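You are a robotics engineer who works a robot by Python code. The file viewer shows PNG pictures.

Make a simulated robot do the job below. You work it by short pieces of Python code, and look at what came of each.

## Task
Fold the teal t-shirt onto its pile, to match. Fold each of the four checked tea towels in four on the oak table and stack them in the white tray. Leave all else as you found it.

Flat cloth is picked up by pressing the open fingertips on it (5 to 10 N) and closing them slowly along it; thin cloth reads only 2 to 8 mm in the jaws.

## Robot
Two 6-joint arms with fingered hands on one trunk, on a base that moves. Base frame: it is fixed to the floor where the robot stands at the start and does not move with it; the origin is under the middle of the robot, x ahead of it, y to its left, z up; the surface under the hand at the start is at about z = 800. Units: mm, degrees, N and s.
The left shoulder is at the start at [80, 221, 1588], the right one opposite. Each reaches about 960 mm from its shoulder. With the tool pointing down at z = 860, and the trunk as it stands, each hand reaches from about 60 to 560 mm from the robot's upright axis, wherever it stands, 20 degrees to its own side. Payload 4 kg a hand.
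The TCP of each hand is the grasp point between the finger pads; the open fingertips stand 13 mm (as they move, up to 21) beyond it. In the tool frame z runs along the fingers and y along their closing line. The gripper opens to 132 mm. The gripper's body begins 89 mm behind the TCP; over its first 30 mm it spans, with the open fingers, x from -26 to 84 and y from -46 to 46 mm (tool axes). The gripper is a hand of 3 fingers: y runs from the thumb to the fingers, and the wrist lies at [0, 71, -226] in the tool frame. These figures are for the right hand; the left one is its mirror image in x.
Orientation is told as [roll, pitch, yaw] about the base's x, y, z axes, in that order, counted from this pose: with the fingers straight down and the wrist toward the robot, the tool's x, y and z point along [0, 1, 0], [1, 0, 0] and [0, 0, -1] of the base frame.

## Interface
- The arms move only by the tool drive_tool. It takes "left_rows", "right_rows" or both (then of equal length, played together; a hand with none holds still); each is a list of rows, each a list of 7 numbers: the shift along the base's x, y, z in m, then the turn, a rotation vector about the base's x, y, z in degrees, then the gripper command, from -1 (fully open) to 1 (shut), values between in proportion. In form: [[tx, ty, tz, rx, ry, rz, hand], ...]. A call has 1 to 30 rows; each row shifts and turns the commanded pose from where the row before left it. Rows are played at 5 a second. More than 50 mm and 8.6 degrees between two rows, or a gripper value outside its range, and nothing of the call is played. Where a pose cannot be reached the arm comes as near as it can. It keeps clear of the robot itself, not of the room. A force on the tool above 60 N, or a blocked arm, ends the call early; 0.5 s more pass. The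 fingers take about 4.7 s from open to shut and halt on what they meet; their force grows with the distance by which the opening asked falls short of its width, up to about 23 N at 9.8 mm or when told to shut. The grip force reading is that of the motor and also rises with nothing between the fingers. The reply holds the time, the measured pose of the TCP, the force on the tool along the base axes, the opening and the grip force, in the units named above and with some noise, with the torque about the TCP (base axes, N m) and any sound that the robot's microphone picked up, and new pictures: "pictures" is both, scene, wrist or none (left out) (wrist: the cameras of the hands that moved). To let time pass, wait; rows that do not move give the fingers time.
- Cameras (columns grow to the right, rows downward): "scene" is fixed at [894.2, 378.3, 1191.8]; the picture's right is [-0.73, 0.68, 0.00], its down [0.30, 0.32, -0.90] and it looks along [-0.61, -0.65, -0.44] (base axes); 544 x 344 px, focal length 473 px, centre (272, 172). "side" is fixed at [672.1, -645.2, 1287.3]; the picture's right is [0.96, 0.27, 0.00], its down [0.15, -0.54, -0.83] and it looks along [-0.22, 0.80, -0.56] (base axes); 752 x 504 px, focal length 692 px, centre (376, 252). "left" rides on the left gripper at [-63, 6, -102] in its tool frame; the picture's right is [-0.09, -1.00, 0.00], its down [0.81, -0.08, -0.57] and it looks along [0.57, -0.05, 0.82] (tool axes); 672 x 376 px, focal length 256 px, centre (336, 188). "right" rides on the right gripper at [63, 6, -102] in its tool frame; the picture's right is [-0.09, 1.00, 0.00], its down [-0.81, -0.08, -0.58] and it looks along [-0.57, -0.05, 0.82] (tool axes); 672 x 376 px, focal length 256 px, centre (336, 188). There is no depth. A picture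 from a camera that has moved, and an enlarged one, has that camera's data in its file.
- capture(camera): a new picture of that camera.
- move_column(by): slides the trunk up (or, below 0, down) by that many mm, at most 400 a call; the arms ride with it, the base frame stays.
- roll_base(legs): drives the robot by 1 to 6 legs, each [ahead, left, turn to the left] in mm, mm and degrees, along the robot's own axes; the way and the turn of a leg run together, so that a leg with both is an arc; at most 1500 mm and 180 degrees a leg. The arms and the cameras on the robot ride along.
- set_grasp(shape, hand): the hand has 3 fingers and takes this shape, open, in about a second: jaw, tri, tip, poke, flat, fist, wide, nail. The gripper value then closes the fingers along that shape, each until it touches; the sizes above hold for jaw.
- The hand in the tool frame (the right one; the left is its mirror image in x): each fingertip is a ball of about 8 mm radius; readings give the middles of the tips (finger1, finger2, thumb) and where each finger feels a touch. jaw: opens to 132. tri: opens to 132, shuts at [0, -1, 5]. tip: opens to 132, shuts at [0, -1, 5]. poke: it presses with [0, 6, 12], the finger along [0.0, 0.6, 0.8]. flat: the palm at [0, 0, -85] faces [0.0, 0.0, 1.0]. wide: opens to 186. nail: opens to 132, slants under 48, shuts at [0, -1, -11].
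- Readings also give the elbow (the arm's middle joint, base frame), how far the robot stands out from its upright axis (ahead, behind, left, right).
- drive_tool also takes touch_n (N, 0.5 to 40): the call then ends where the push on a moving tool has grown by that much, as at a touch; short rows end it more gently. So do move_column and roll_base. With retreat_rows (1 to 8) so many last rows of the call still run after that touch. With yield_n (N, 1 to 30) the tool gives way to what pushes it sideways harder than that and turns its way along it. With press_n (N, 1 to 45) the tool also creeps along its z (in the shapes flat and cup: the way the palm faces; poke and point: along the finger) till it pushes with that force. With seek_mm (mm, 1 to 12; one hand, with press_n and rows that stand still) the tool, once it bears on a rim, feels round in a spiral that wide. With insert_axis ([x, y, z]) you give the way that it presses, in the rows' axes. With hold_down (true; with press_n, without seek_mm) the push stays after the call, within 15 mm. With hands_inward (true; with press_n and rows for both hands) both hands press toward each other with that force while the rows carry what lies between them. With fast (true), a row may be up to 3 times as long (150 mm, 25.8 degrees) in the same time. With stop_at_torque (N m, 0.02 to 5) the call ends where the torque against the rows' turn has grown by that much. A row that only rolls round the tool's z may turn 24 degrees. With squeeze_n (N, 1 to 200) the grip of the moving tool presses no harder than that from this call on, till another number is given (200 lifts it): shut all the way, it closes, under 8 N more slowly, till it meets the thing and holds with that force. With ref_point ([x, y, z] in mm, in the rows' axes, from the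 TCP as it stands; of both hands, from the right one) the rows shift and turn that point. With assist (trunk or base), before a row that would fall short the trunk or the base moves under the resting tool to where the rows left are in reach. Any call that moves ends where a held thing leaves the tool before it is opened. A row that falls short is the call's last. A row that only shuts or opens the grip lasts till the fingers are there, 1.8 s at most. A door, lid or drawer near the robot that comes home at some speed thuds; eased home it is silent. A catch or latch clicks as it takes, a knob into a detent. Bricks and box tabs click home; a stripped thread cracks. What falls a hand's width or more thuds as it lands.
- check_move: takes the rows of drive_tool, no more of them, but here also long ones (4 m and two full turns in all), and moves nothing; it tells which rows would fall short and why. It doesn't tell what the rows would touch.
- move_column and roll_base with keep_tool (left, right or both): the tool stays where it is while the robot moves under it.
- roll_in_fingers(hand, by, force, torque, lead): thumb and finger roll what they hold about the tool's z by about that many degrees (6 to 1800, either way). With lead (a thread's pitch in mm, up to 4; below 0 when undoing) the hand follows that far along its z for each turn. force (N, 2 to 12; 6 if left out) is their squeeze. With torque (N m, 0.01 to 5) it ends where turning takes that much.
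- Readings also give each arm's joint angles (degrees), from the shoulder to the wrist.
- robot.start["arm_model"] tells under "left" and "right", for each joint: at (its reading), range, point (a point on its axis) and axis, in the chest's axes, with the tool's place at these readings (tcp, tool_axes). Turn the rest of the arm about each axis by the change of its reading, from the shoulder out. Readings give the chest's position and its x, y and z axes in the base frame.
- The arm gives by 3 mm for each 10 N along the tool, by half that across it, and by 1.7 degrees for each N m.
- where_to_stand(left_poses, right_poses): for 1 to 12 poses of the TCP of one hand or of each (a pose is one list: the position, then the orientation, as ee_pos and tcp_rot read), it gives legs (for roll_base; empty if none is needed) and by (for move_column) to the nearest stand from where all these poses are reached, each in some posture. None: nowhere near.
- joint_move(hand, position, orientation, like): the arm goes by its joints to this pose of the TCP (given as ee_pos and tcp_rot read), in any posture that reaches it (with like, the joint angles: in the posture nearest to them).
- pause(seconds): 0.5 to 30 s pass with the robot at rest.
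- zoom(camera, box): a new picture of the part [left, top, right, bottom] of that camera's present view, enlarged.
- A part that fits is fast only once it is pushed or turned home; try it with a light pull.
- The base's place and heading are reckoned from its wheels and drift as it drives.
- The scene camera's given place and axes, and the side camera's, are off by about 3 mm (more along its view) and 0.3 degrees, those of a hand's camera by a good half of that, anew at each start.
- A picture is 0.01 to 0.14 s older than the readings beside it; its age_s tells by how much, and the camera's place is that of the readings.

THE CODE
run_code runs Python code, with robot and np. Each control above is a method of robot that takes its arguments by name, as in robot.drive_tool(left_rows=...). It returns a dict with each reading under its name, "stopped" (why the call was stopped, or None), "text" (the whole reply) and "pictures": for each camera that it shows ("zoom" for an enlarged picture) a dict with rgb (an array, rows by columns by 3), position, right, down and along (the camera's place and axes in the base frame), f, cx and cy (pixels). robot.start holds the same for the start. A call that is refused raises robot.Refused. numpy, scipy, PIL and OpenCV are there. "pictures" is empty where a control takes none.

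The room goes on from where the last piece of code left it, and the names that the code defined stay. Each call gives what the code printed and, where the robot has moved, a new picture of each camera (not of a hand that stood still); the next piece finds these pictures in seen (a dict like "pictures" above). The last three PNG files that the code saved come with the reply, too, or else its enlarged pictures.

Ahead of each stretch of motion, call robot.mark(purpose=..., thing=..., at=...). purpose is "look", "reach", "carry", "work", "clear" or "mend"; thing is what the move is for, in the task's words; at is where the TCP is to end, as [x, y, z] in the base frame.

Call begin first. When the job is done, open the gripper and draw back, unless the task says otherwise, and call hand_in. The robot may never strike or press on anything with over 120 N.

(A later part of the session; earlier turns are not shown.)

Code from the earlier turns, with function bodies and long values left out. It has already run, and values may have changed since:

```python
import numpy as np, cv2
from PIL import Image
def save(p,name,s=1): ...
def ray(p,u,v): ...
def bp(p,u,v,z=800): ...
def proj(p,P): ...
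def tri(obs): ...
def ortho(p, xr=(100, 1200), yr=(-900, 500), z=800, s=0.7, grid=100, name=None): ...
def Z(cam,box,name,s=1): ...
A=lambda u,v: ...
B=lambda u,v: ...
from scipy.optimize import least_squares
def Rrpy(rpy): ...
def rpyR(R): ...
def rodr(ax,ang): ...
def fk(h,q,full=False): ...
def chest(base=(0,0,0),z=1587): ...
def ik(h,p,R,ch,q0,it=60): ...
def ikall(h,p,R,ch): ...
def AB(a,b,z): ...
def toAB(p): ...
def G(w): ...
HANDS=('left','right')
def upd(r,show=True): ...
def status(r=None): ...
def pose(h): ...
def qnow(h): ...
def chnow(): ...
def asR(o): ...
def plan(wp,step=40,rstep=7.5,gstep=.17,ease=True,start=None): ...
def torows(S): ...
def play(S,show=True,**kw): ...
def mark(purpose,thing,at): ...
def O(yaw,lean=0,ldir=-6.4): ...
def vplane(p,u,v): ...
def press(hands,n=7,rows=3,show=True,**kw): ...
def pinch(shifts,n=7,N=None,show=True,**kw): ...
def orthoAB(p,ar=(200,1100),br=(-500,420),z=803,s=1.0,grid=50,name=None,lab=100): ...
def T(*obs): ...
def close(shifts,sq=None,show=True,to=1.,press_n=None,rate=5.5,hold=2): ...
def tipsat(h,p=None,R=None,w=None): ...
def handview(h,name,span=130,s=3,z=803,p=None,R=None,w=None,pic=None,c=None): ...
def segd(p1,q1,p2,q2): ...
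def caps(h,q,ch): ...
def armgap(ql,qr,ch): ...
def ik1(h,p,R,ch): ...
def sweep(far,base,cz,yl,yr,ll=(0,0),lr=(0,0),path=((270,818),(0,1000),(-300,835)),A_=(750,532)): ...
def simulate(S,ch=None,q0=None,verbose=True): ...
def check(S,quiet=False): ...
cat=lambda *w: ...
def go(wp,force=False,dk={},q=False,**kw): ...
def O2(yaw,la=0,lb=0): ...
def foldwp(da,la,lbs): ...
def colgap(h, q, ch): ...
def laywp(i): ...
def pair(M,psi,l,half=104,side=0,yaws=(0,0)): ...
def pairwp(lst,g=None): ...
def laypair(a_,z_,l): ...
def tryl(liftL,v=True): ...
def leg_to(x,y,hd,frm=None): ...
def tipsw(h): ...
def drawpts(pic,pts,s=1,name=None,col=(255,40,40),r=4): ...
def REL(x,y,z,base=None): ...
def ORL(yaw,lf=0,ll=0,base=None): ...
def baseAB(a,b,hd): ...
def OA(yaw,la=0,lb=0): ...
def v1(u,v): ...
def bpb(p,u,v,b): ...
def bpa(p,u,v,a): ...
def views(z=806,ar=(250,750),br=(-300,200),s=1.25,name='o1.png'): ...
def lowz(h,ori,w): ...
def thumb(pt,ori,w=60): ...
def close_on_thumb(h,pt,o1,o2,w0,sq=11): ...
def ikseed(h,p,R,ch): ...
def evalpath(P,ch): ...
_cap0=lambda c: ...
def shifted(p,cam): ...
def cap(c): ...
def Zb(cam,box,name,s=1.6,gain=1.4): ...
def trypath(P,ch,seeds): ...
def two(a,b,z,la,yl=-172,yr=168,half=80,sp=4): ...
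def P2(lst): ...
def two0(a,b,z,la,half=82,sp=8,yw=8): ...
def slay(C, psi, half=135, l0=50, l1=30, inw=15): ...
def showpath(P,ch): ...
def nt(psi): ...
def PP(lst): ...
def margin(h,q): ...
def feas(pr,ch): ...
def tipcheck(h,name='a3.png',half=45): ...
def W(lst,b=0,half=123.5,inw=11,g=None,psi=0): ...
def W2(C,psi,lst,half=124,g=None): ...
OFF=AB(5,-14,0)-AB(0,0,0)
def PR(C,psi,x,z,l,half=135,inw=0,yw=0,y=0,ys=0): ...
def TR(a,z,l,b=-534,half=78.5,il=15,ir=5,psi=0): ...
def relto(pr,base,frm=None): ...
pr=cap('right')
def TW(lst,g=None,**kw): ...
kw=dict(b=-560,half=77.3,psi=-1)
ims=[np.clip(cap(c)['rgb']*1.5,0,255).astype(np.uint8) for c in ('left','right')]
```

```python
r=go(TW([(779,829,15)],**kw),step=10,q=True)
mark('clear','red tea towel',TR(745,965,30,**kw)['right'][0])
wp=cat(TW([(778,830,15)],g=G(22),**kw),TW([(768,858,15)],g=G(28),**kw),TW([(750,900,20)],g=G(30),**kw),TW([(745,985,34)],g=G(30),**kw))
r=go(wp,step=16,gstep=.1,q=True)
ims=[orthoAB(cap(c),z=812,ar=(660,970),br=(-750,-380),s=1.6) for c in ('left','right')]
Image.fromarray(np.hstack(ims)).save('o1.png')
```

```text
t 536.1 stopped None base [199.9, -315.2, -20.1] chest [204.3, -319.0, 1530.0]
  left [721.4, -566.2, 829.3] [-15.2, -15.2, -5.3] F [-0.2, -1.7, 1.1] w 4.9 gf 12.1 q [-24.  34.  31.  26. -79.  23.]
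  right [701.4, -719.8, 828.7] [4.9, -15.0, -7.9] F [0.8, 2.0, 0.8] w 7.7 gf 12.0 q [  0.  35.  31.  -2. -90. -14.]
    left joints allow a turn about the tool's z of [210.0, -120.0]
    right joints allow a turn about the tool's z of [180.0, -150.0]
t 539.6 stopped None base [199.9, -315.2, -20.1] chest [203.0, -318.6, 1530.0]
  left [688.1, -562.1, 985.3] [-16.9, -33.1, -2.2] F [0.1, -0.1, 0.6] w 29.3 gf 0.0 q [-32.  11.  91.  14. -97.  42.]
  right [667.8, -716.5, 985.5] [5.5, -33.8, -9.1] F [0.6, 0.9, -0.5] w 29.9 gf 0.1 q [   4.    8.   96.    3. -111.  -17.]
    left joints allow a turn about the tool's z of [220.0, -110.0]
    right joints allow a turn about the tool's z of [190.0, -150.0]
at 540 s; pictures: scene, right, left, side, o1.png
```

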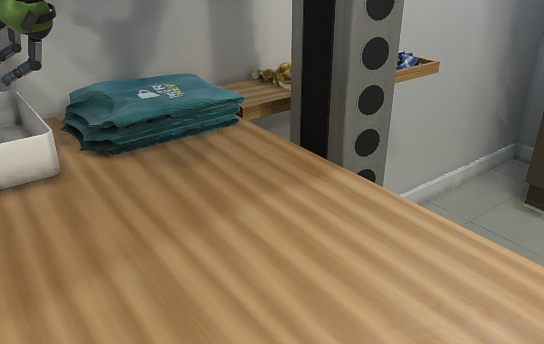

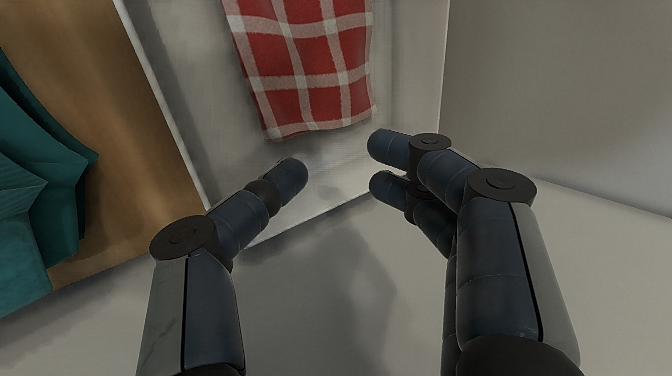

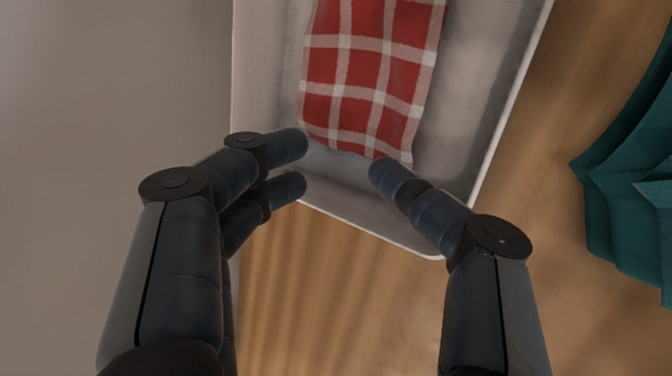

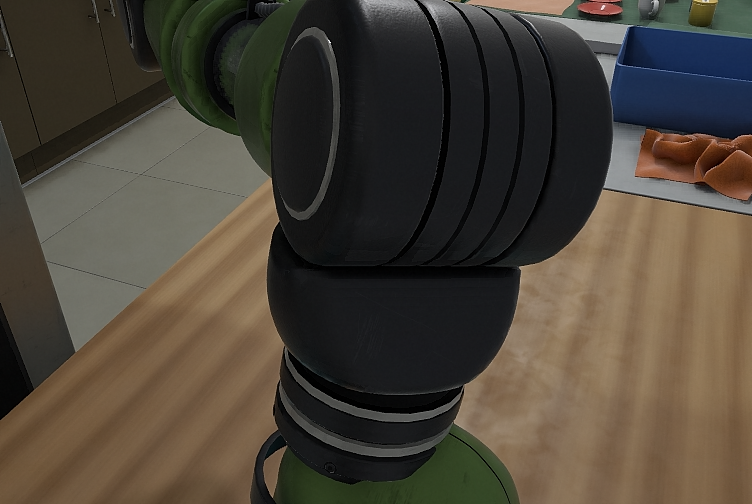

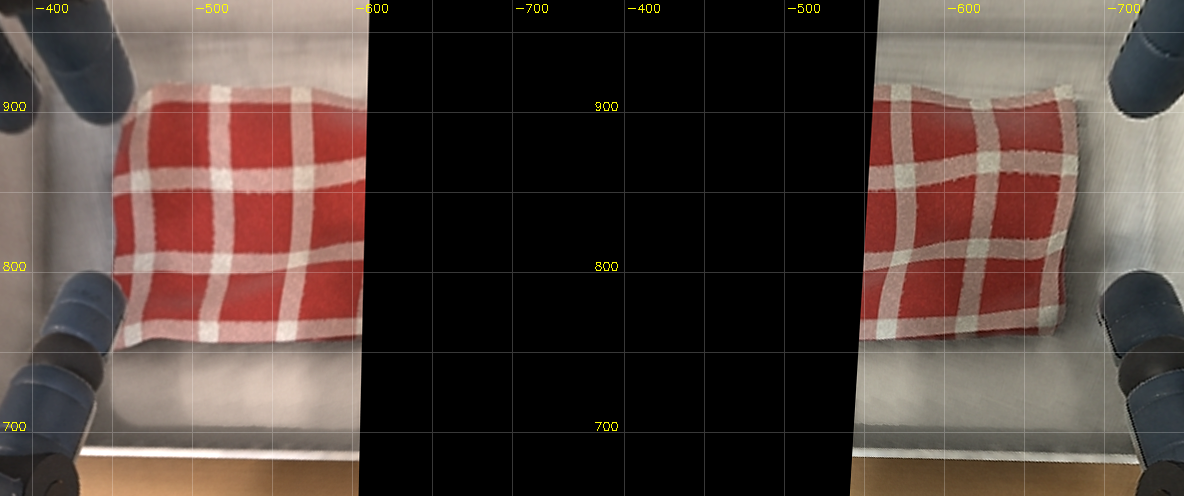

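```python
pl=Zb('left',[260,0,480,190],'a1.png',s=1.3,gain=1.6)
pr=Zb('right',[200,0,420,170],'a2.png',s=1.3,gain=1.6)
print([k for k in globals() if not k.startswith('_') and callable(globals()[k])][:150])
```

```text
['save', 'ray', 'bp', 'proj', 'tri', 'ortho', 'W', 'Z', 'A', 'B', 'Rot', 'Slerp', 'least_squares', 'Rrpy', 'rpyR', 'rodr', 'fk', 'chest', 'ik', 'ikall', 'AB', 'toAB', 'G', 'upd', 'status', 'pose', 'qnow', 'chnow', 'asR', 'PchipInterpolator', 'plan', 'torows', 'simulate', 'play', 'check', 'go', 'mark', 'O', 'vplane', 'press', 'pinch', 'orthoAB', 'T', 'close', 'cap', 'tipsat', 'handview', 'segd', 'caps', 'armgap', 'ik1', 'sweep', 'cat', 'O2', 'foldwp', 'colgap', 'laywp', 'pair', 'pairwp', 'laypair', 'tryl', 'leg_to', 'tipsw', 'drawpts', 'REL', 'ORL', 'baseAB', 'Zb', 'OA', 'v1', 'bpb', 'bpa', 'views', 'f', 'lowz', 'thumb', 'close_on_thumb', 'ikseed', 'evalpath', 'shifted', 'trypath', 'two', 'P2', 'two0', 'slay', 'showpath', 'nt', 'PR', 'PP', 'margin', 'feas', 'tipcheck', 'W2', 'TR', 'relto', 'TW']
at 540 s; pictures: a1.png, a2.png
```

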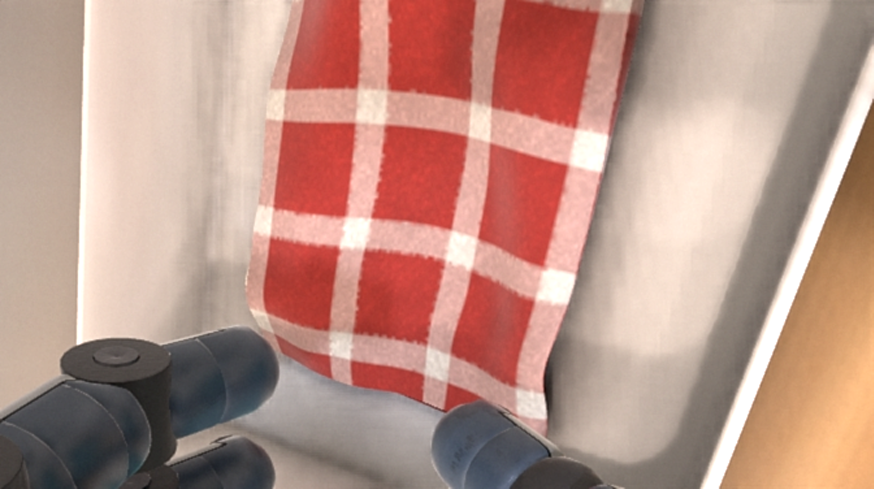

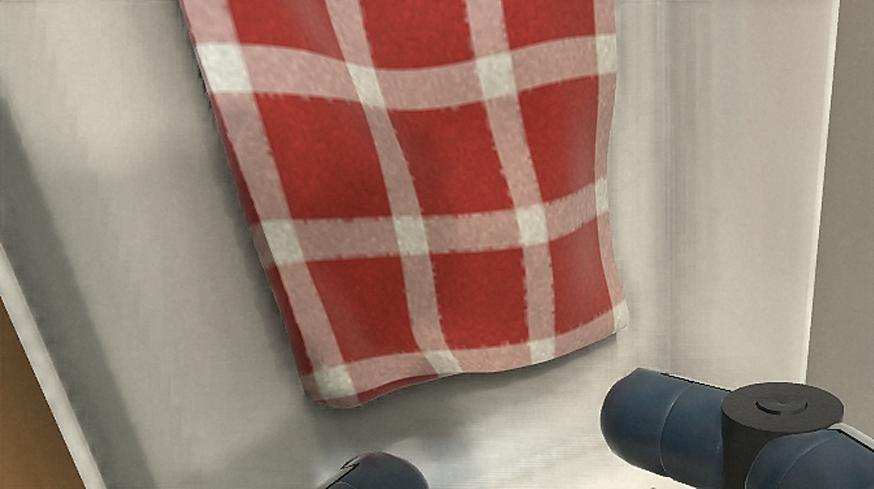

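```python
SH=(-65,-60,-96.4)
tg=relto(PR((-65,-490),-90,0,990,27,half=135,inw=18),baseAB(*SH))
mark('reach','yellow tea towel',AB(-200,-490,990))
r=go({h:[tg[h]+(G(45),)] for h in HANDS},step=32)
if r is not None:
    r=robot.roll_base(legs=[leg_to(*baseAB(*SH))]); upd(r)
```

```text
left n 9 maxerr 7.8@9 qmin [ -32.  -11.   90.   15. -115.    3.] qmax [ -3.  12. 116.  19. -97.  42.] dq 6 elbow z 1153
right n 9 maxerr 7.7@8 qmin [  -3.  -11.   95.    3. -115.  -17.] qmax [   4.    9.  116.   19. -111.    4.] dq 3 elbow z 1153
  arm gap 13@0
NOT PLAYED
left hand would fall short: row 8, 9 (row 8: joint 5 at its end (1 is at the shoulder); short by 8.0 mm and 1.0 degrees; the last pose is in reach with the trunk moved by 50.0 mm; with assist the robot looks for a place from which the rows are in reach)
right hand would fall short: row 5, 7 (row 5: joint 5 at its end (1 is at the shoulder); short by 21.0 mm and 2.0 degrees; the last pose is in reach with the trunk moved by 50.0 mm; with assist the robot looks for a place from which the rows are in reach)
at 540 s; pictures: scene, side
```

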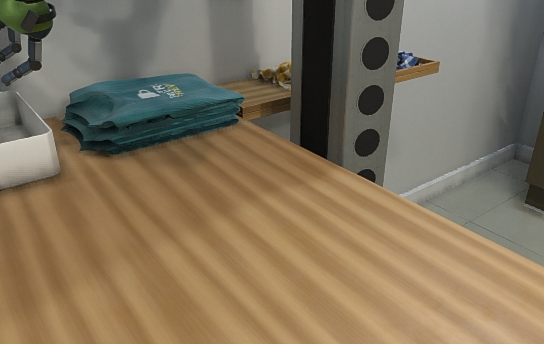

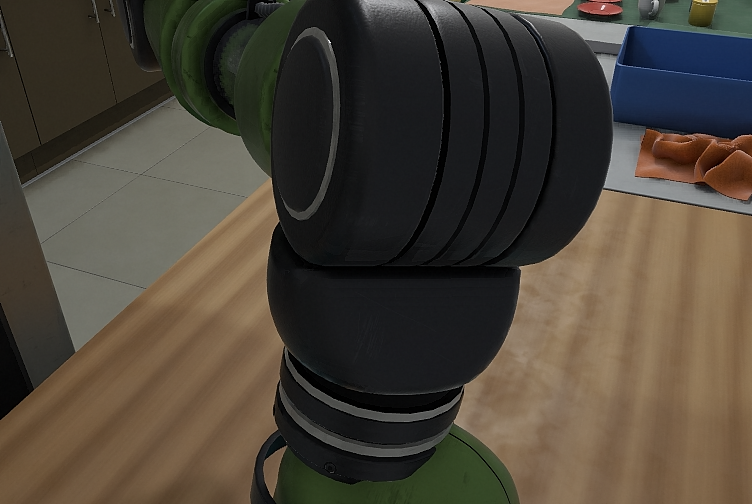

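```python
tg=relto(PR((-65,-490),-90,0,975,32,half=135,inw=18),baseAB(*SH))
r=go({h:[tg[h]+(G(45),)] for h in HANDS},step=32)
if r is not None:
    r=robot.roll_base(legs=[leg_to(*baseAB(*SH))]); upd(r)
```

```text
left n 9 maxerr 0.0@0 qmin [ -32.  -13.   90.   15. -110.    1.] qmax [ -3.  12. 116.  18. -97.  42.] dq 7 elbow z 1153
right n 9 maxerr 0.2@9 qmin [  -3.  -13.   95.    3. -113.  -17.] qmax [   4.    9.  116.   18. -109.    2.] dq 3 elbow z 1153
  arm gap 13@0
t 542.5 stopped None base [199.9, -315.2, -20.1] chest [201.6, -317.1, 1530.0]
  left [650.1, -336.5, 975.6] [-20.2, -31.8, -14.3] F [-0.6, -0.8, 1.3] w 43.7 gf 0.1 q [  -3.  -14.  116.   18. -109.    1.]
  right [557.5, -589.3, 975.9] [20.2, -31.6, -25.6] F [0.5, 0.4, 0.4] w 43.7 gf 0.2 q [  -3.  -14.  116.   18. -109.    1.]
    left joints allow a turn about the tool's z of [170.0, -160.0]
    right joints allow a turn about the tool's z of [160.0, -170.0]
t 546.4 stopped None base [-81.4, -50.8, -95.8] chest [-78.0, -52.8, 1530.0]
  left [10.7, -492.2, 974.4] [-20.2, -31.7, -90.3] F [-0.2, 0.6, 1.2] w 43.7 gf 0.0 q [  -3.  -14.  116.   18. -109.    1.]
  right [-256.7, -463.2, 975.5] [20.2, -31.5, -101.7] F [0.5, 0.5, 0.9] w 43.7 gf 0.0 q [  -3.  -14.  116.   18. -109.    1.]
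    cut short leg 1
at 546 s; pictures: scene, right, left, side
```

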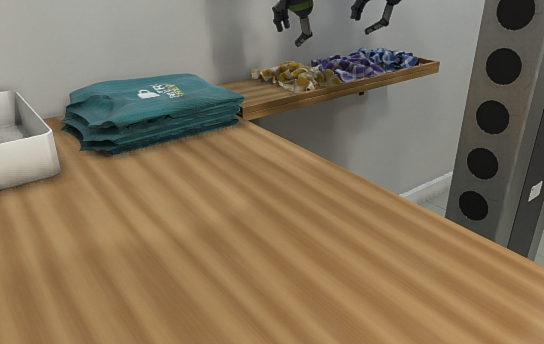

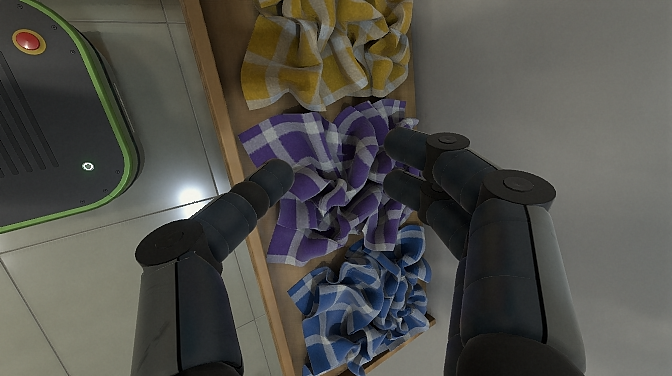

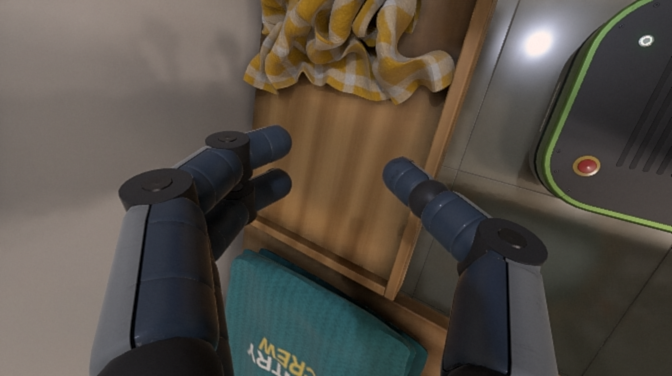

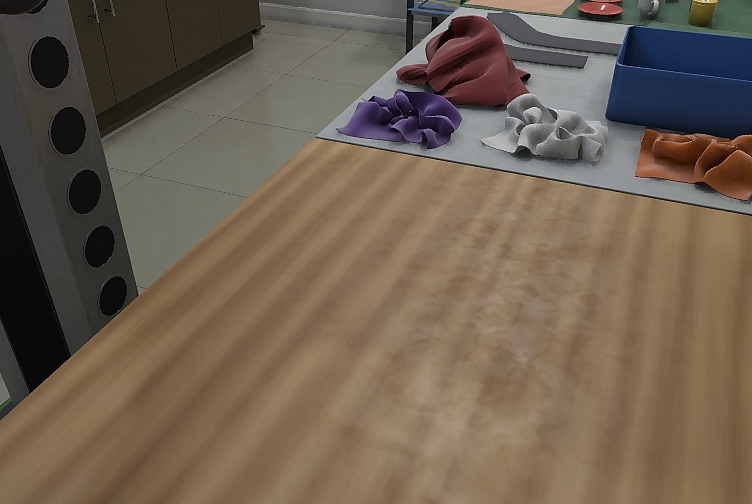

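```python
print('\n'.join(l for l in r['text'].split('\n') if 'finger' not in l)[:1500])
pl=Zb('left',[230,0,480,140],'a1.png',s=1.7,gain=1.6)
pr=Zb('right',[200,0,440,135],'a2.png',s=1.7,gain=1.7)
pc=Zb('scene',[245,45,345,108],'a3.png',s=2.0,gain=1.5)
```

```text
t: 546.4
left_ee_pos: [10.7, -492.2, 974.4]
left_tcp_rot: [-20.2, -31.7, -90.3]
left_force: [-0.2, 0.6, 1.2]
left_moment: [0.04, -0.1, 0.07]
left_gripper_width: 43.7
left_grasp_force: 0.0
left_shape: jaw
left_joint angles: [-2.7, -13.8, 0.0, 116.1, 17.6, -109.0, 1.3]
left_elbow: [141.0, -101.0, 1157.0]
right_ee_pos: [-256.7, -463.2, 975.5]
right_tcp_rot: [20.2, -31.5, -101.7]
right_force: [0.5, 0.5, 0.9]
right_moment: [0.11, 0.04, 0.0]
right_gripper_width: 43.7
right_grasp_force: 0.0
right_shape: jaw
right_joint angles: [-2.8, -13.7, 0.0, 116.2, 17.7, -109.4, 1.4]
right_elbow: [-303.0, -54.0, 1157.0]
trunk travel left (down, up): [-783.0, 57.0]
robot x, y, heading: [-81.4, -50.8, -95.8]
stands out: [480.0, 290.0, 300.0, 300.0]
chest position: [-78.0, -52.8, 1530.0]
chest axes: [[-0.1054, -0.9944, -0.0021], [0.9944, -0.1054, -0.0003], [0.0001, -0.0021, 1.0]]
cut short: leg 1
at 546 s; pictures: a1.png, a2.png, a3.png
```

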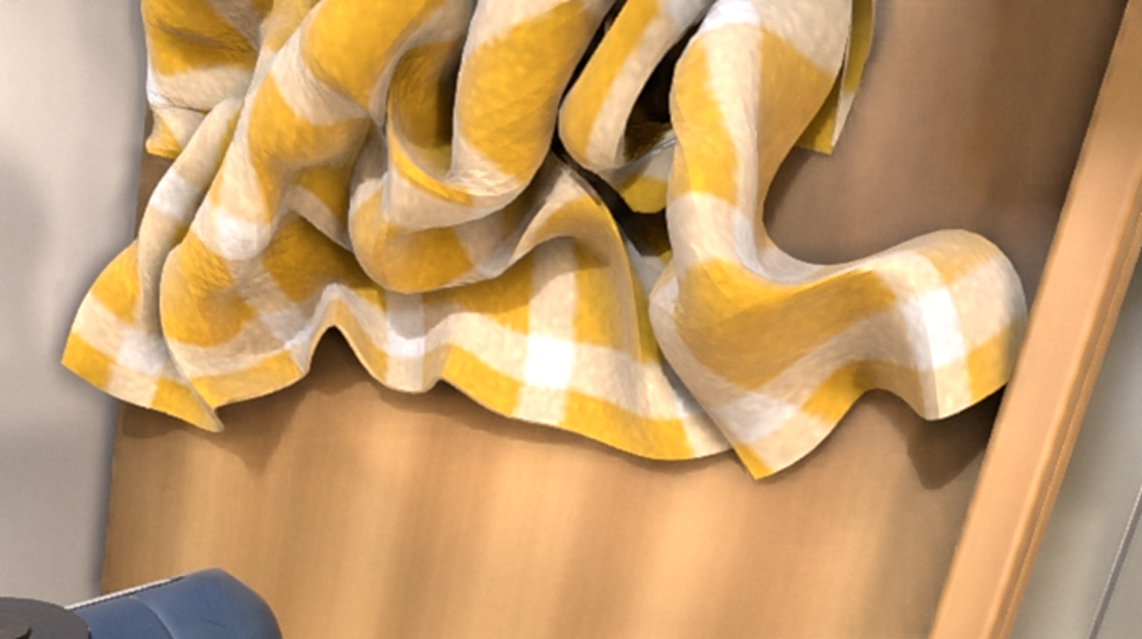

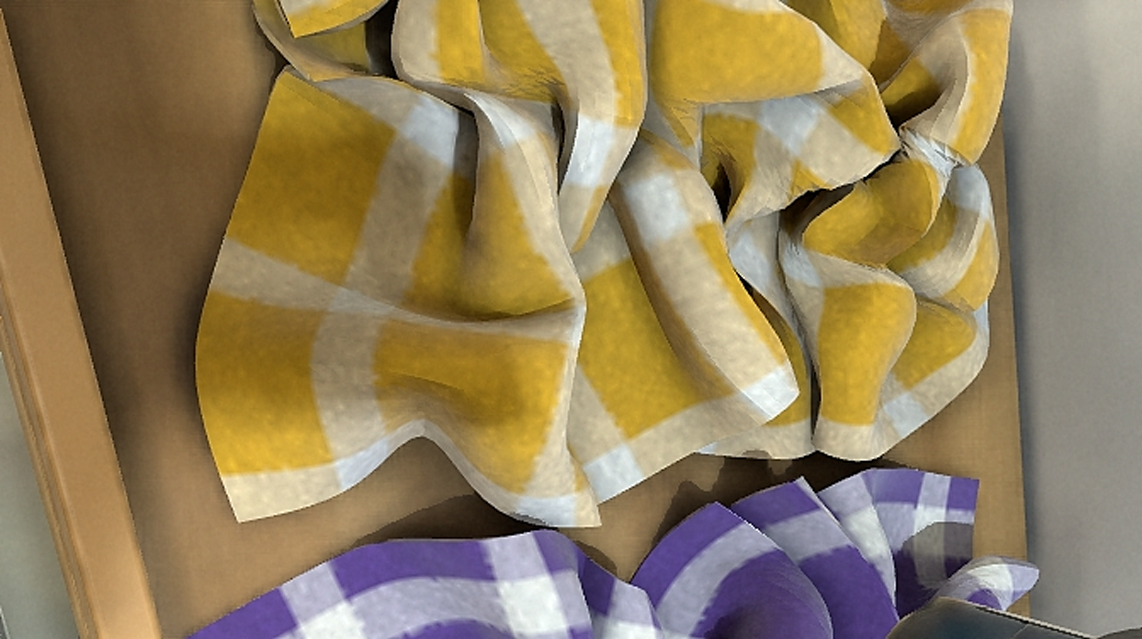

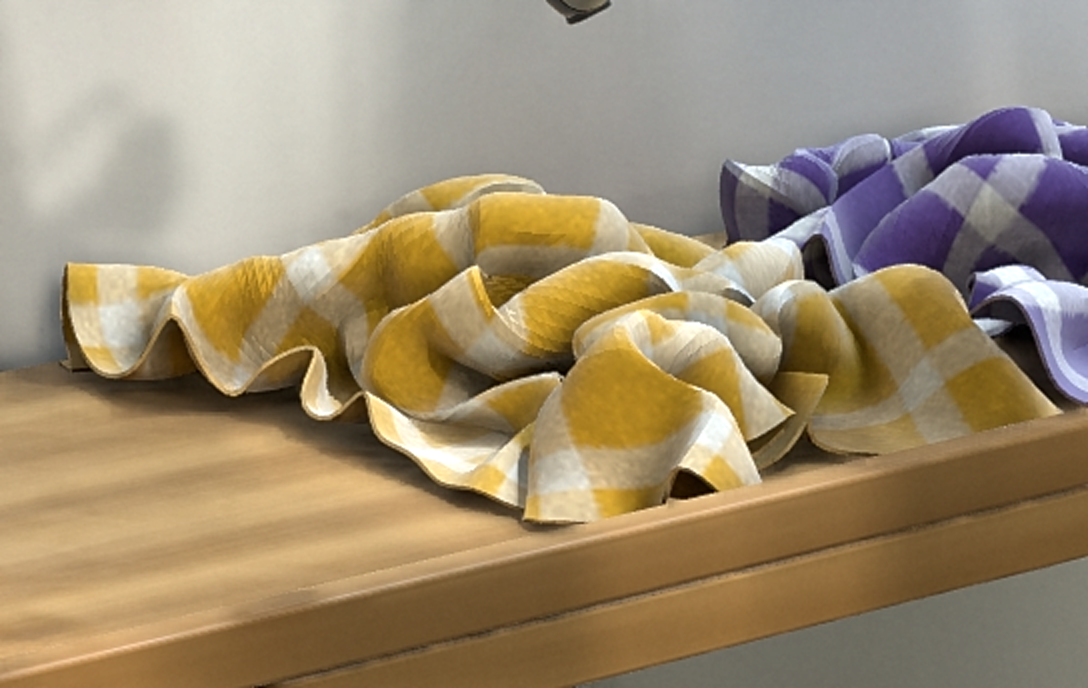

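```python
pt=Zb('scene',[262,0,400,60],'a1.png',s=2.0,gain=1.5)
im=np.array(Image.open('a1.png').convert('RGB'))
for h in HANDS:
    uv,d=proj(pt,np.array(tipsat(h)))
    for (u,v),dd in zip(uv,d): cv2.circle(im,(int(u),int(v)),int(8*pt['f']/dd),(255,255,0),1)
    print(h,uv.round(),(pt['f']/d).round(2))
Image.fromarray(im).save('a1.png')
ims=[orthoAB(cap(c),z=812,ar=(-260,100),br=(-760,-430),s=1.9) for c in ('left','right')]
Image.fromarray(np.hstack([np.rot90(i,1) for i in ims])).save('o1.png')
```

```text
left [[186. 231.]
 [245. 203.]
 [329. 339.]] [3.1 3.1 3.1]
right [[776. 132.]
 [814. 145.]
 [887. 248.]] [2.8 2.7 2.8]
at 546 s; pictures: a1.png, o1.png
```

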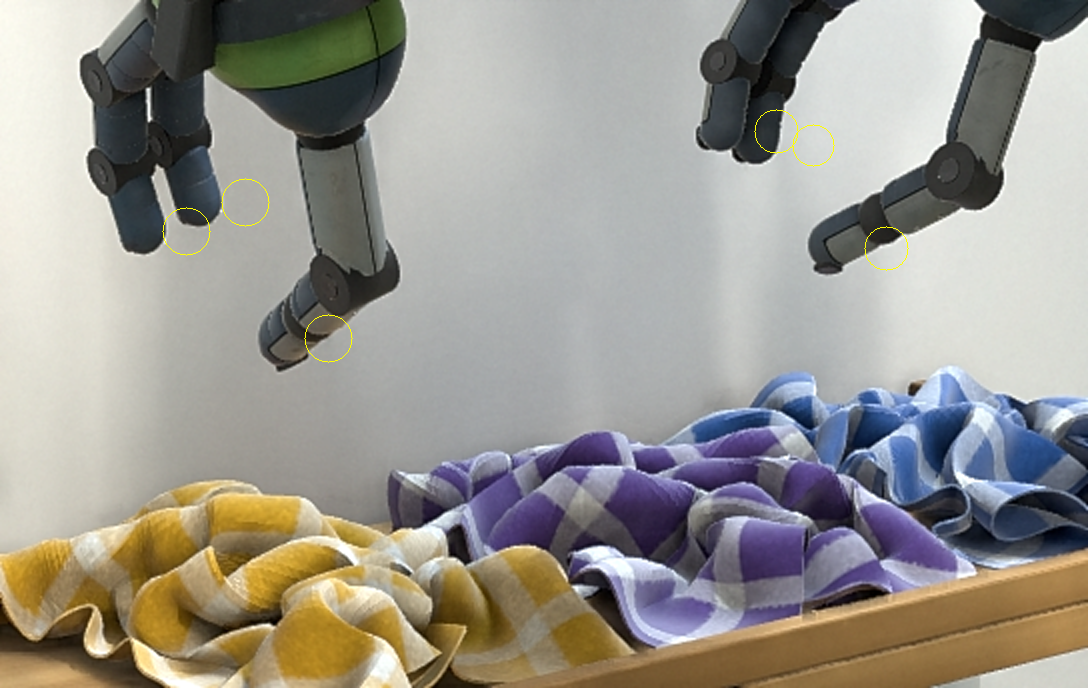

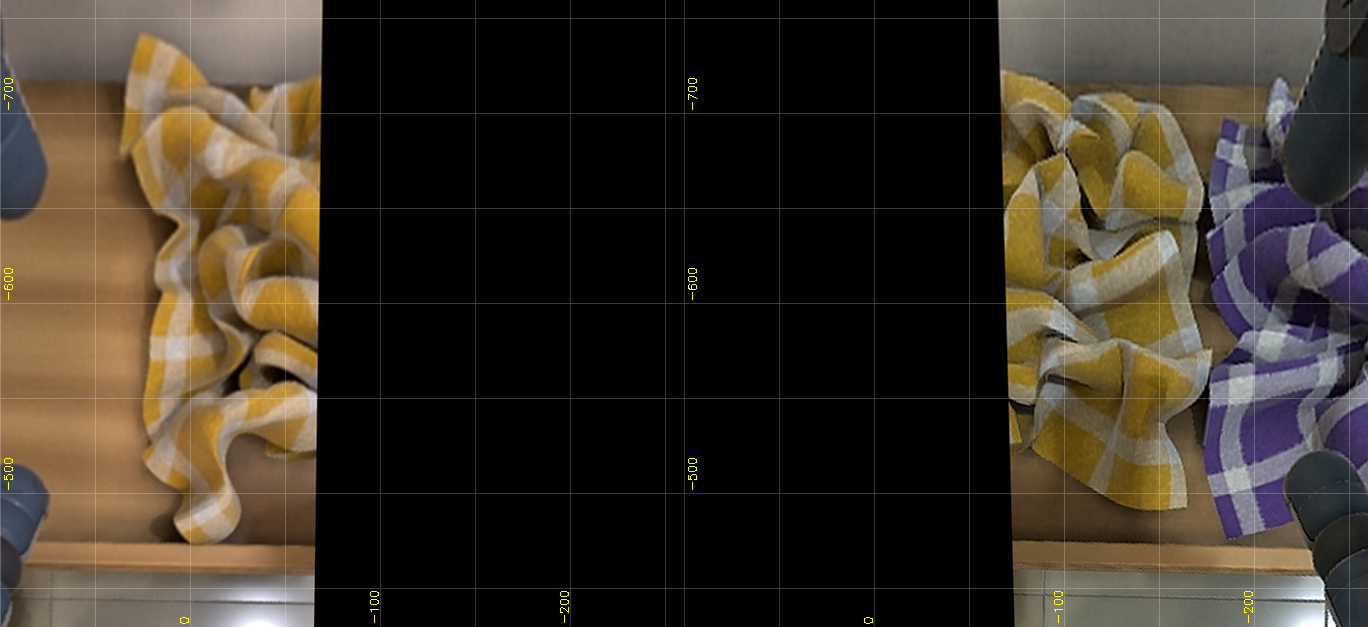

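```python
def mv(p,d):
    p=dict(p); p['position']=np.array(p['position'],float)+d; return p
def fitoff(tipobs,floorobs=[]):
    """tipobs: [(pic,hand,[uv x3])]; floorobs: [(fixedpic,uv,handpic,uv,z)]"""
    def res(x):
        d=np.array([x[0],x[1],0]); e=[]
        for p,h,uvs in tipobs:
            uv,w=proj(mv(p,d),np.array(tipsat(h))); e+=list(((uv-np.array(uvs))*(w/p['f'])[:,None]).ravel())
        for p,uv0,ph,uvh,z in floorobs:
            uv,w=proj(mv(p,d),bp(ph,*uvh,z)); e+=list(2*(uv-np.array(uv0))*w/p['f'])
        return np.array(e)
    s=least_squares(res,[0,0]); print('d',s.x.round(1),'res',s.fun.round(1)); return np.array([*s.x,0])
d=fitoff([(pt,'left',[(141,232),(197,204),(283,342)]),(pt,'right',[(722,130),(758,142),(831,245)])],[(pc,(525,521),pl,(760,478),804)])
OFF=OFF+d; pc=mv(pc,d); print(toAB(AB(0,0,0)+OFF))
print('B',T((pc,1062,412),(pr,238,522)), toAB(bp(pr,238,522,803)).round())
print('B stripe front',T((pc,920,445),(pr,218,262)))
print('B cross',T((pc,925,385),(pr,350,305)))
print('B long edge arch?',T((pc,960,300),(pr,420,430)),T((pc,975,320),(pr,340,490)))
print('A long-edge arch top',T((pc,680,468),(pl,935,420)))
print('A long-edge low',T((pc,665,503),(pl,870,392)))
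print('A cross',T((pc,712,415),(pl,935,315)))
print('A short-edge top',T((pc,705,392),(pl,950,232)),T((pc,735,425),(pl,1005,265)))
print('rim', [toAB(bp(pl,u,v,823)).round() for u,v in ((1030,320),(990,440),(1100,340))])
```

```text
d [-9.3 14.3] res [-2.  -0.9 -1.  -1.1 -2.1 -1.9  2.4 -0.   3.2  0.7  2.6  0.4 -1.6 -0.9]
[-5.8 -0.8  0. ]
B (array([-159.1, -501.1,  804.2]), [(28.4, 6.6), (22.4, -29.9)]) [-164. -495.  803.]
B stripe front (array([-110.4, -509.1,  801.4]), [(18.8, 7.1), (16.3, -21.3)])
B cross (array([-124.8, -528.2,  812.5]), [(6.8, 2.7), (6.1, -7.6)])
B long edge arch? (array([-149.1, -535.2,  829.2]), [(22.4, 8.7), (20.7, -25.4)]) (array([-153.1, -523.1,  823.8]), [(47.8, 14.7), (40.8, -53.4)])
A long-edge arch top (array([   8.1, -481.9,  824.1]), [(-7.1, -0.8), (8.8, -6.6)])
A long-edge low (array([   1.6, -497.8,  810.4]), [(-14.7, -1.8), (16.4, -12.6)])
A cross (array([  -7.6, -486.1,  834.1]), [(-1.4, -0.3), (2.1, -1.8)])
A short-edge top (array([ -16.3, -490.4,  837.7]), [(21.1, -0.5), (-25.8, 23.0)]) (array([ -14.4, -479.3,  831.9]), [(13.5, -0.6), (-16.7, 14.2)])
rim [array([ -10., -472.,  823.]), array([  12., -472.,  823.]), array([  -8., -459.,  823.])]
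at 546 s; pictures: none, as the robot has not moved
```

```python
def OY(az,l,side=0):
    """closing line (thumb->fingers) toward azimuth az in the table frame, lean l that way, `side` toward its left"""
    n,t=nt(az); v=l*n+side*t; return OA(az,v[0],v[1])
oA=OY(-184,24)
w0=thumb(AB(32,-487,826),oA,46)
mark('reach','yellow tea towel',thumb(AB(-6,-487,820),oA,46)[0])
r=go({'left':[(AB(40,-487,900),OY(-145,24,4),G(46)),w0]},step=24,rstep=8.2)
if r is not None:
    pl=Zb('left',[200,50,470,240],'a1.png',s=1.6,gain=1.6)
    pc=Zb('scene',[245,55,325,105],'a2.png',s=1.8,gain=1.5)
```

```text
left n 13 maxerr 0.0@0 qmin [ -19.  -13.   84.  -16. -110.  -74.] qmax [ -3.  -0. 115.  18. -88.   1.] dq 7 elbow z 1153
  arm gap 112@13
t 549.5 stopped None base [-81.4, -50.7, -95.8] chest [-78.7, -51.6, 1530.0]
  left [-49.9, -481.1, 843.4] [0.0, -24.1, 169.4] F [-0.5, 0.1, 0.0] w 44.6 gf 0.0 q [-19.  -1.  85. -16. -88. -74.]
  right [-257.1, -462.0, 975.9] [20.2, -31.6, -101.7] F [0.7, 0.0, 0.4] w 43.7 gf 0.0 q [  -3.  -14.  116.   18. -109.    1.]
    left joints allow a turn about the tool's z of [80.0, -70.0]
at 549 s; pictures: scene, left, side, a1.png, a2.png
```

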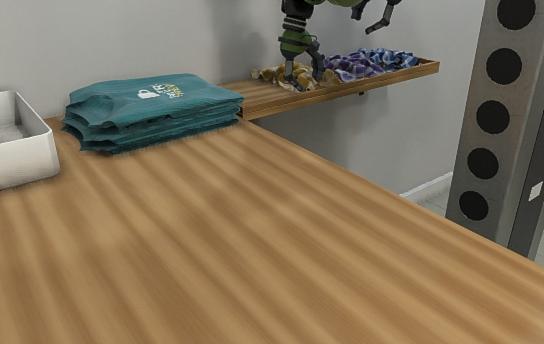

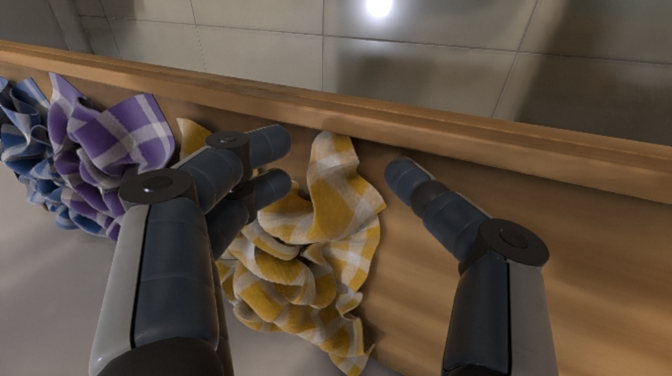

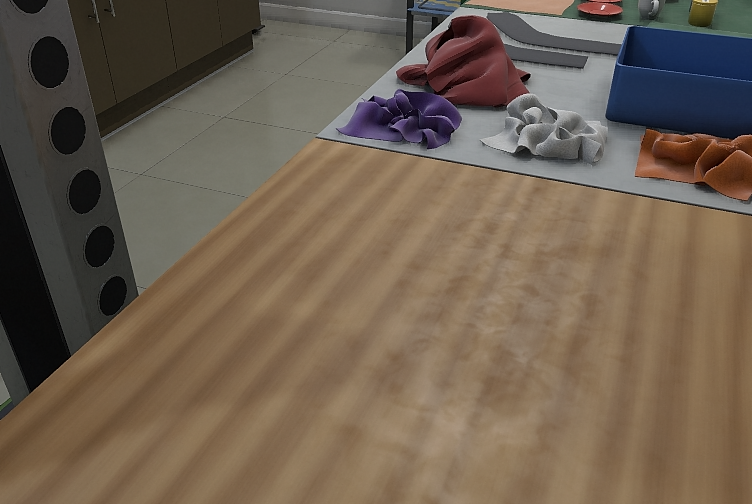

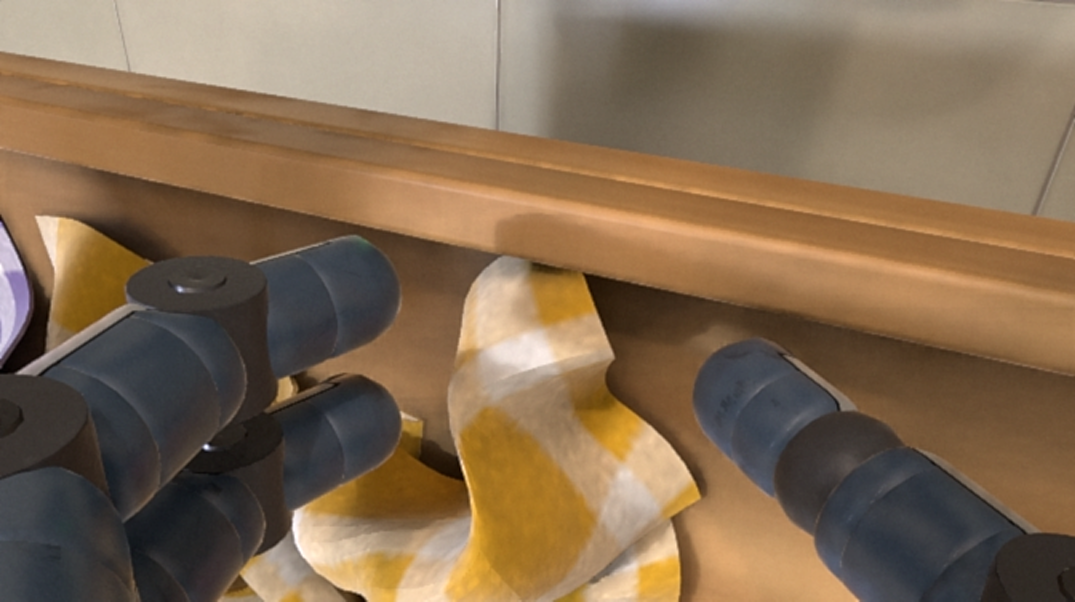

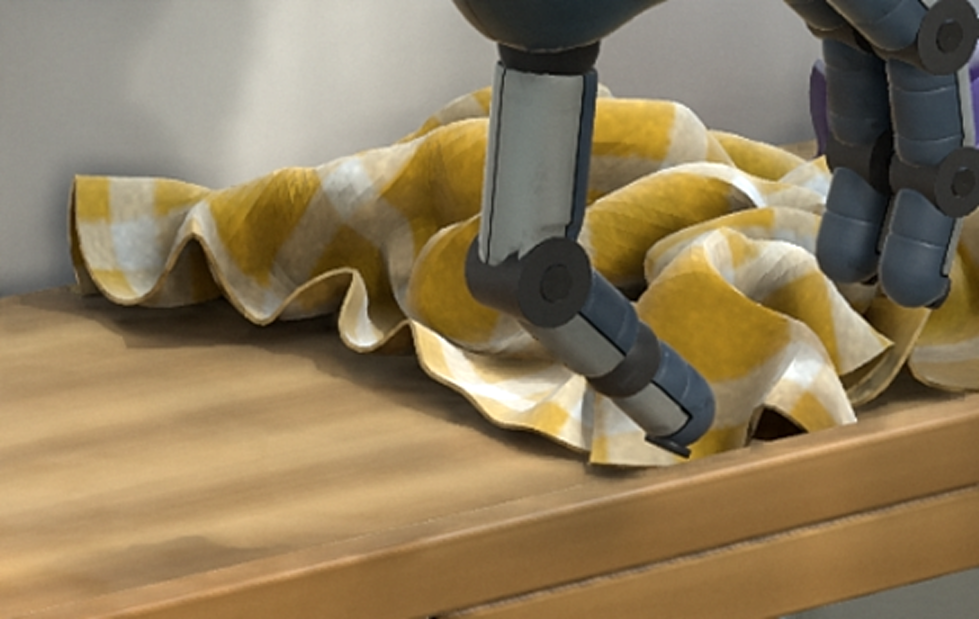

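```python
print('top',T((pl,614,358),(pc,762,403)),'near',T((pl,598,312),(pc,806,430)),'low',T((pl,608,386),(pc,748,447)))
print('corner',[toAB(bp(pl,583,272,z)).round() for z in (803,810)])
print('cross',T((pl,520,360),(pc,812,365)))
print('rim foot',[toAB(bp(pl,u,v,802)).round() for u,v in ((700,297),(900,340))], 'rim top',[toAB(bp(pl,u,v,823)).round() for u,v in ((700,232),(900,268))])
print([toAB(t).round(1) for t in tipsat('left')])
```

```text
top (array([   8. , -483.7,  824.7]), [(-7.9, -11.3), (-9.6, -2.1)]) near (array([   1.4, -478.2,  818.6]), [(-13.5, -17.4), (-16.2, -2.0)]) low (array([   2.2, -496.5,  810.8]), [(-10.2, -15.3), (-14.6, -3.5)])
corner [array([  -5., -481.,  803.]), array([  -2., -478.,  810.])]
cross (array([  -6.8, -484.7,  830.5]), [(-10.2, -12.5), (-11.5, -1.2)])
rim foot [array([  18., -482.,  802.]), array([  52., -483.,  802.])] rim top [array([  20., -463.,  823.]), array([  48., -463.,  823.])]
[array([ -26.9, -493.4,  851.4]), array([ -25.2, -469.5,  851.4]), array([  30.9, -485.6,  827. ])]
at 549 s; pictures: none, as the robot has not moved
```

```python
oA=OY(-184,27)
r=go({'left':[thumb(AB(20,-486.5,814.5),oA,46),thumb(AB(-4,-486,814.5),oA,46),thumb(AB(-9,-485.5,822),oA,46),thumb(AB(-10,-485,836),OY(-184,25),46)]},step=9,q=True)
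if r is not None:
    pl=Zb('left',[230,70,470,230],'a1.png',s=1.6,gain=1.6)
    pc=Zb('scene',[265,58,335,103],'a2.png',s=1.8,gain=1.5)
```

```text
t 551.5 stopped None base [-81.4, -50.7, -95.8] chest [-78.9, -51.7, 1530.0]
  left [-90.8, -475.8, 852.6] [-0.3, -25.0, 169.9] F [-0.8, 0.6, -0.2] w 44.6 gf 0.1 q [-24.   1.  84. -14. -90. -69.]
  right [-257.2, -462.1, 975.8] [20.2, -31.6, -101.7] F [0.7, 0.2, 0.6] w 43.7 gf 0.1 q [  -3.  -14.  116.   18. -109.    1.]
    left joints allow a turn about the tool's z of [90.0, -260.0]
at 552 s; pictures: scene, left, side, a1.png, a2.png
```

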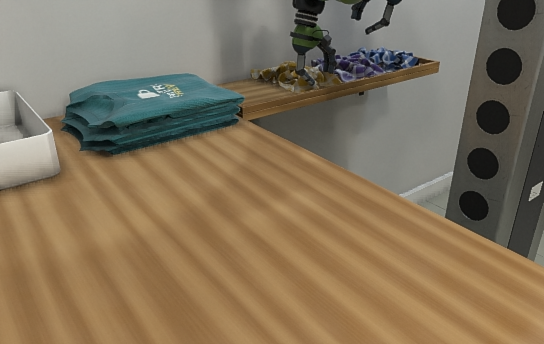

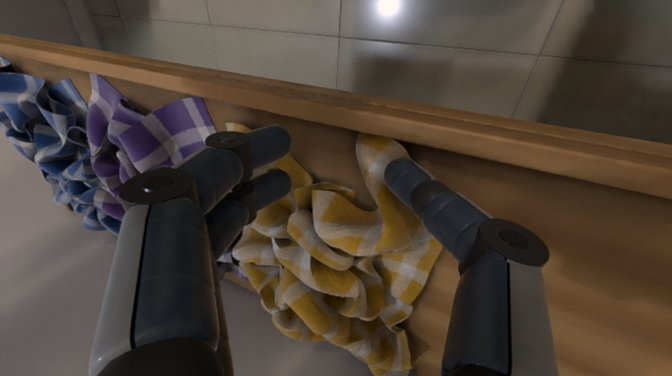

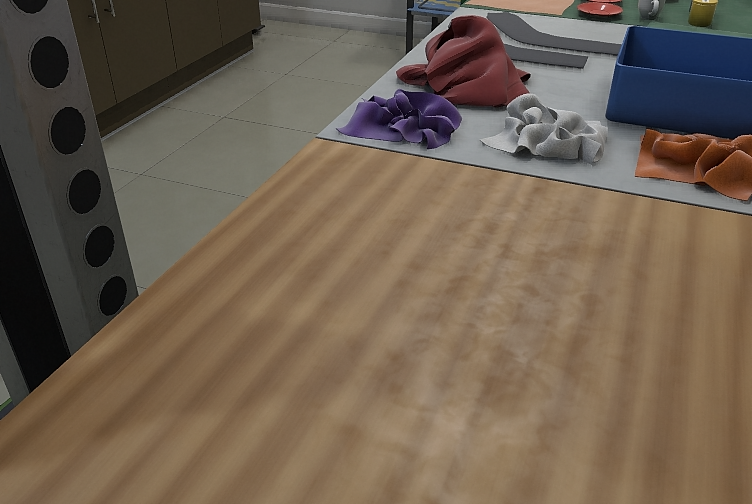

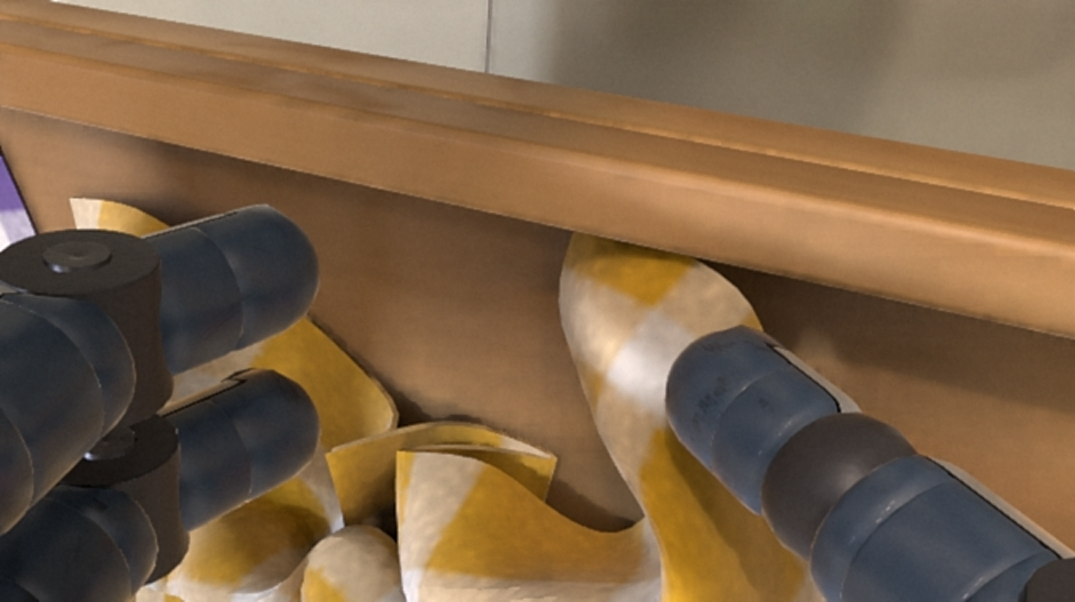

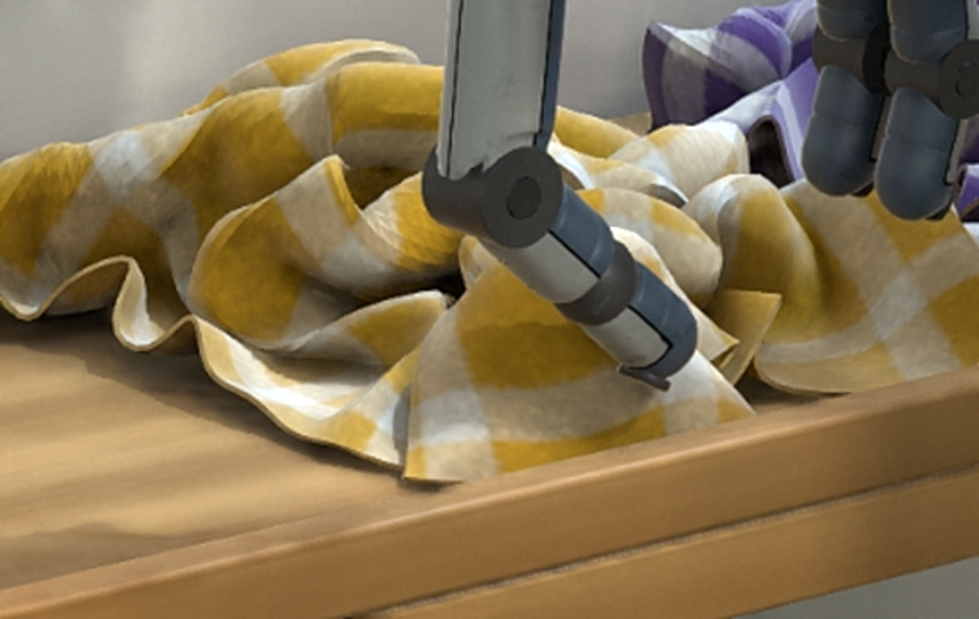

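```python
print('cross',T((pl,645,368),(pc,700,385)))
for z in (815,825,835): print(z,[toAB(bp(pl,u,v,z)).round() for u,v in ((562,300),(600,420),(645,520),(555,457),(400,452))])
```

```text
cross (array([ -25.8, -489. ,  822.6]), [(-8.7, -14.9), (-11.8, -3.6)])
815 [array([ -41., -487.,  815.]), array([ -32., -507.,  815.]), array([ -22., -524.,  815.]), array([ -40., -517.,  815.]), array([ -71., -525.,  815.])]
825 [array([ -37., -482.,  825.]), array([ -29., -500.,  825.]), array([ -20., -517.,  825.]), array([ -36., -510.,  825.]), array([ -65., -518.,  825.])]
835 [array([ -34., -477.,  835.]), array([ -27., -494.,  835.]), array([ -18., -509.,  835.]), array([ -33., -502.,  835.]), array([ -59., -510.,  835.])]
at 552 s; pictures: none, as the robot has not moved
```

```python
o=OY(-180,4); p=AB(-25,-497,822)
mark('mend','yellow tea towel',p)
r=go({'left':[(AB(-27,-495,848),OY(-181,10),G(32)),(p,o,G(28))]},step=10,rstep=5,q=True)
if r is not None:
    r=close({'left':[0,0,0]},sq=11)
    pl=Zb('left',[230,70,470,230],'a1.png',s=1.5,gain=1.6)
```

```text
t 553.5 stopped None base [-81.4, -50.7, -95.8] chest [-79.2, -51.8, 1530.0]
  left [-80.0, -491.6, 822.4] [0.1, -4.0, 173.3] F [-0.3, -0.1, 0.7] w 27.7 gf 0.0 q [-33.  10.  67. -30. -97. -56.]
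  right [-257.3, -462.0, 975.9] [20.2, -31.6, -101.7] F [1.1, 0.1, 0.7] w 43.7 gf 0.0 q [  -3.  -14.  116.   18. -109.    1.]
    left joints allow a turn about the tool's z of [110.0, -240.0]
t 556.1 stopped None base [-81.4, -50.7, -95.8] chest [-79.1, -51.8, 1530.0]
  left [-80.1, -491.8, 822.7] [0.3, -4.0, 173.3] F [0.0, 0.3, 0.5] w 4.5 gf 10.8 q [-33.  10.  68. -30. -97. -56.]
  right [-257.3, -462.0, 975.8] [20.2, -31.6, -101.7] F [0.9, 0.1, 0.4] w 43.7 gf 0.0 q [  -3.  -14.  116.   18. -109.    1.]
    left_mean force [0.02, 0.08, 0.53]
    right_mean force [0.81, 0.18, 0.58]
    left joints allow a turn about the tool's z of [110.0, -240.0]
  tips left [[-12.0, 6.9, 4.4], [11.1, 8.2, 3.8], [1.1, -5.2, 1.8]]
at 556 s; pictures: scene, left, side, a1.png
```

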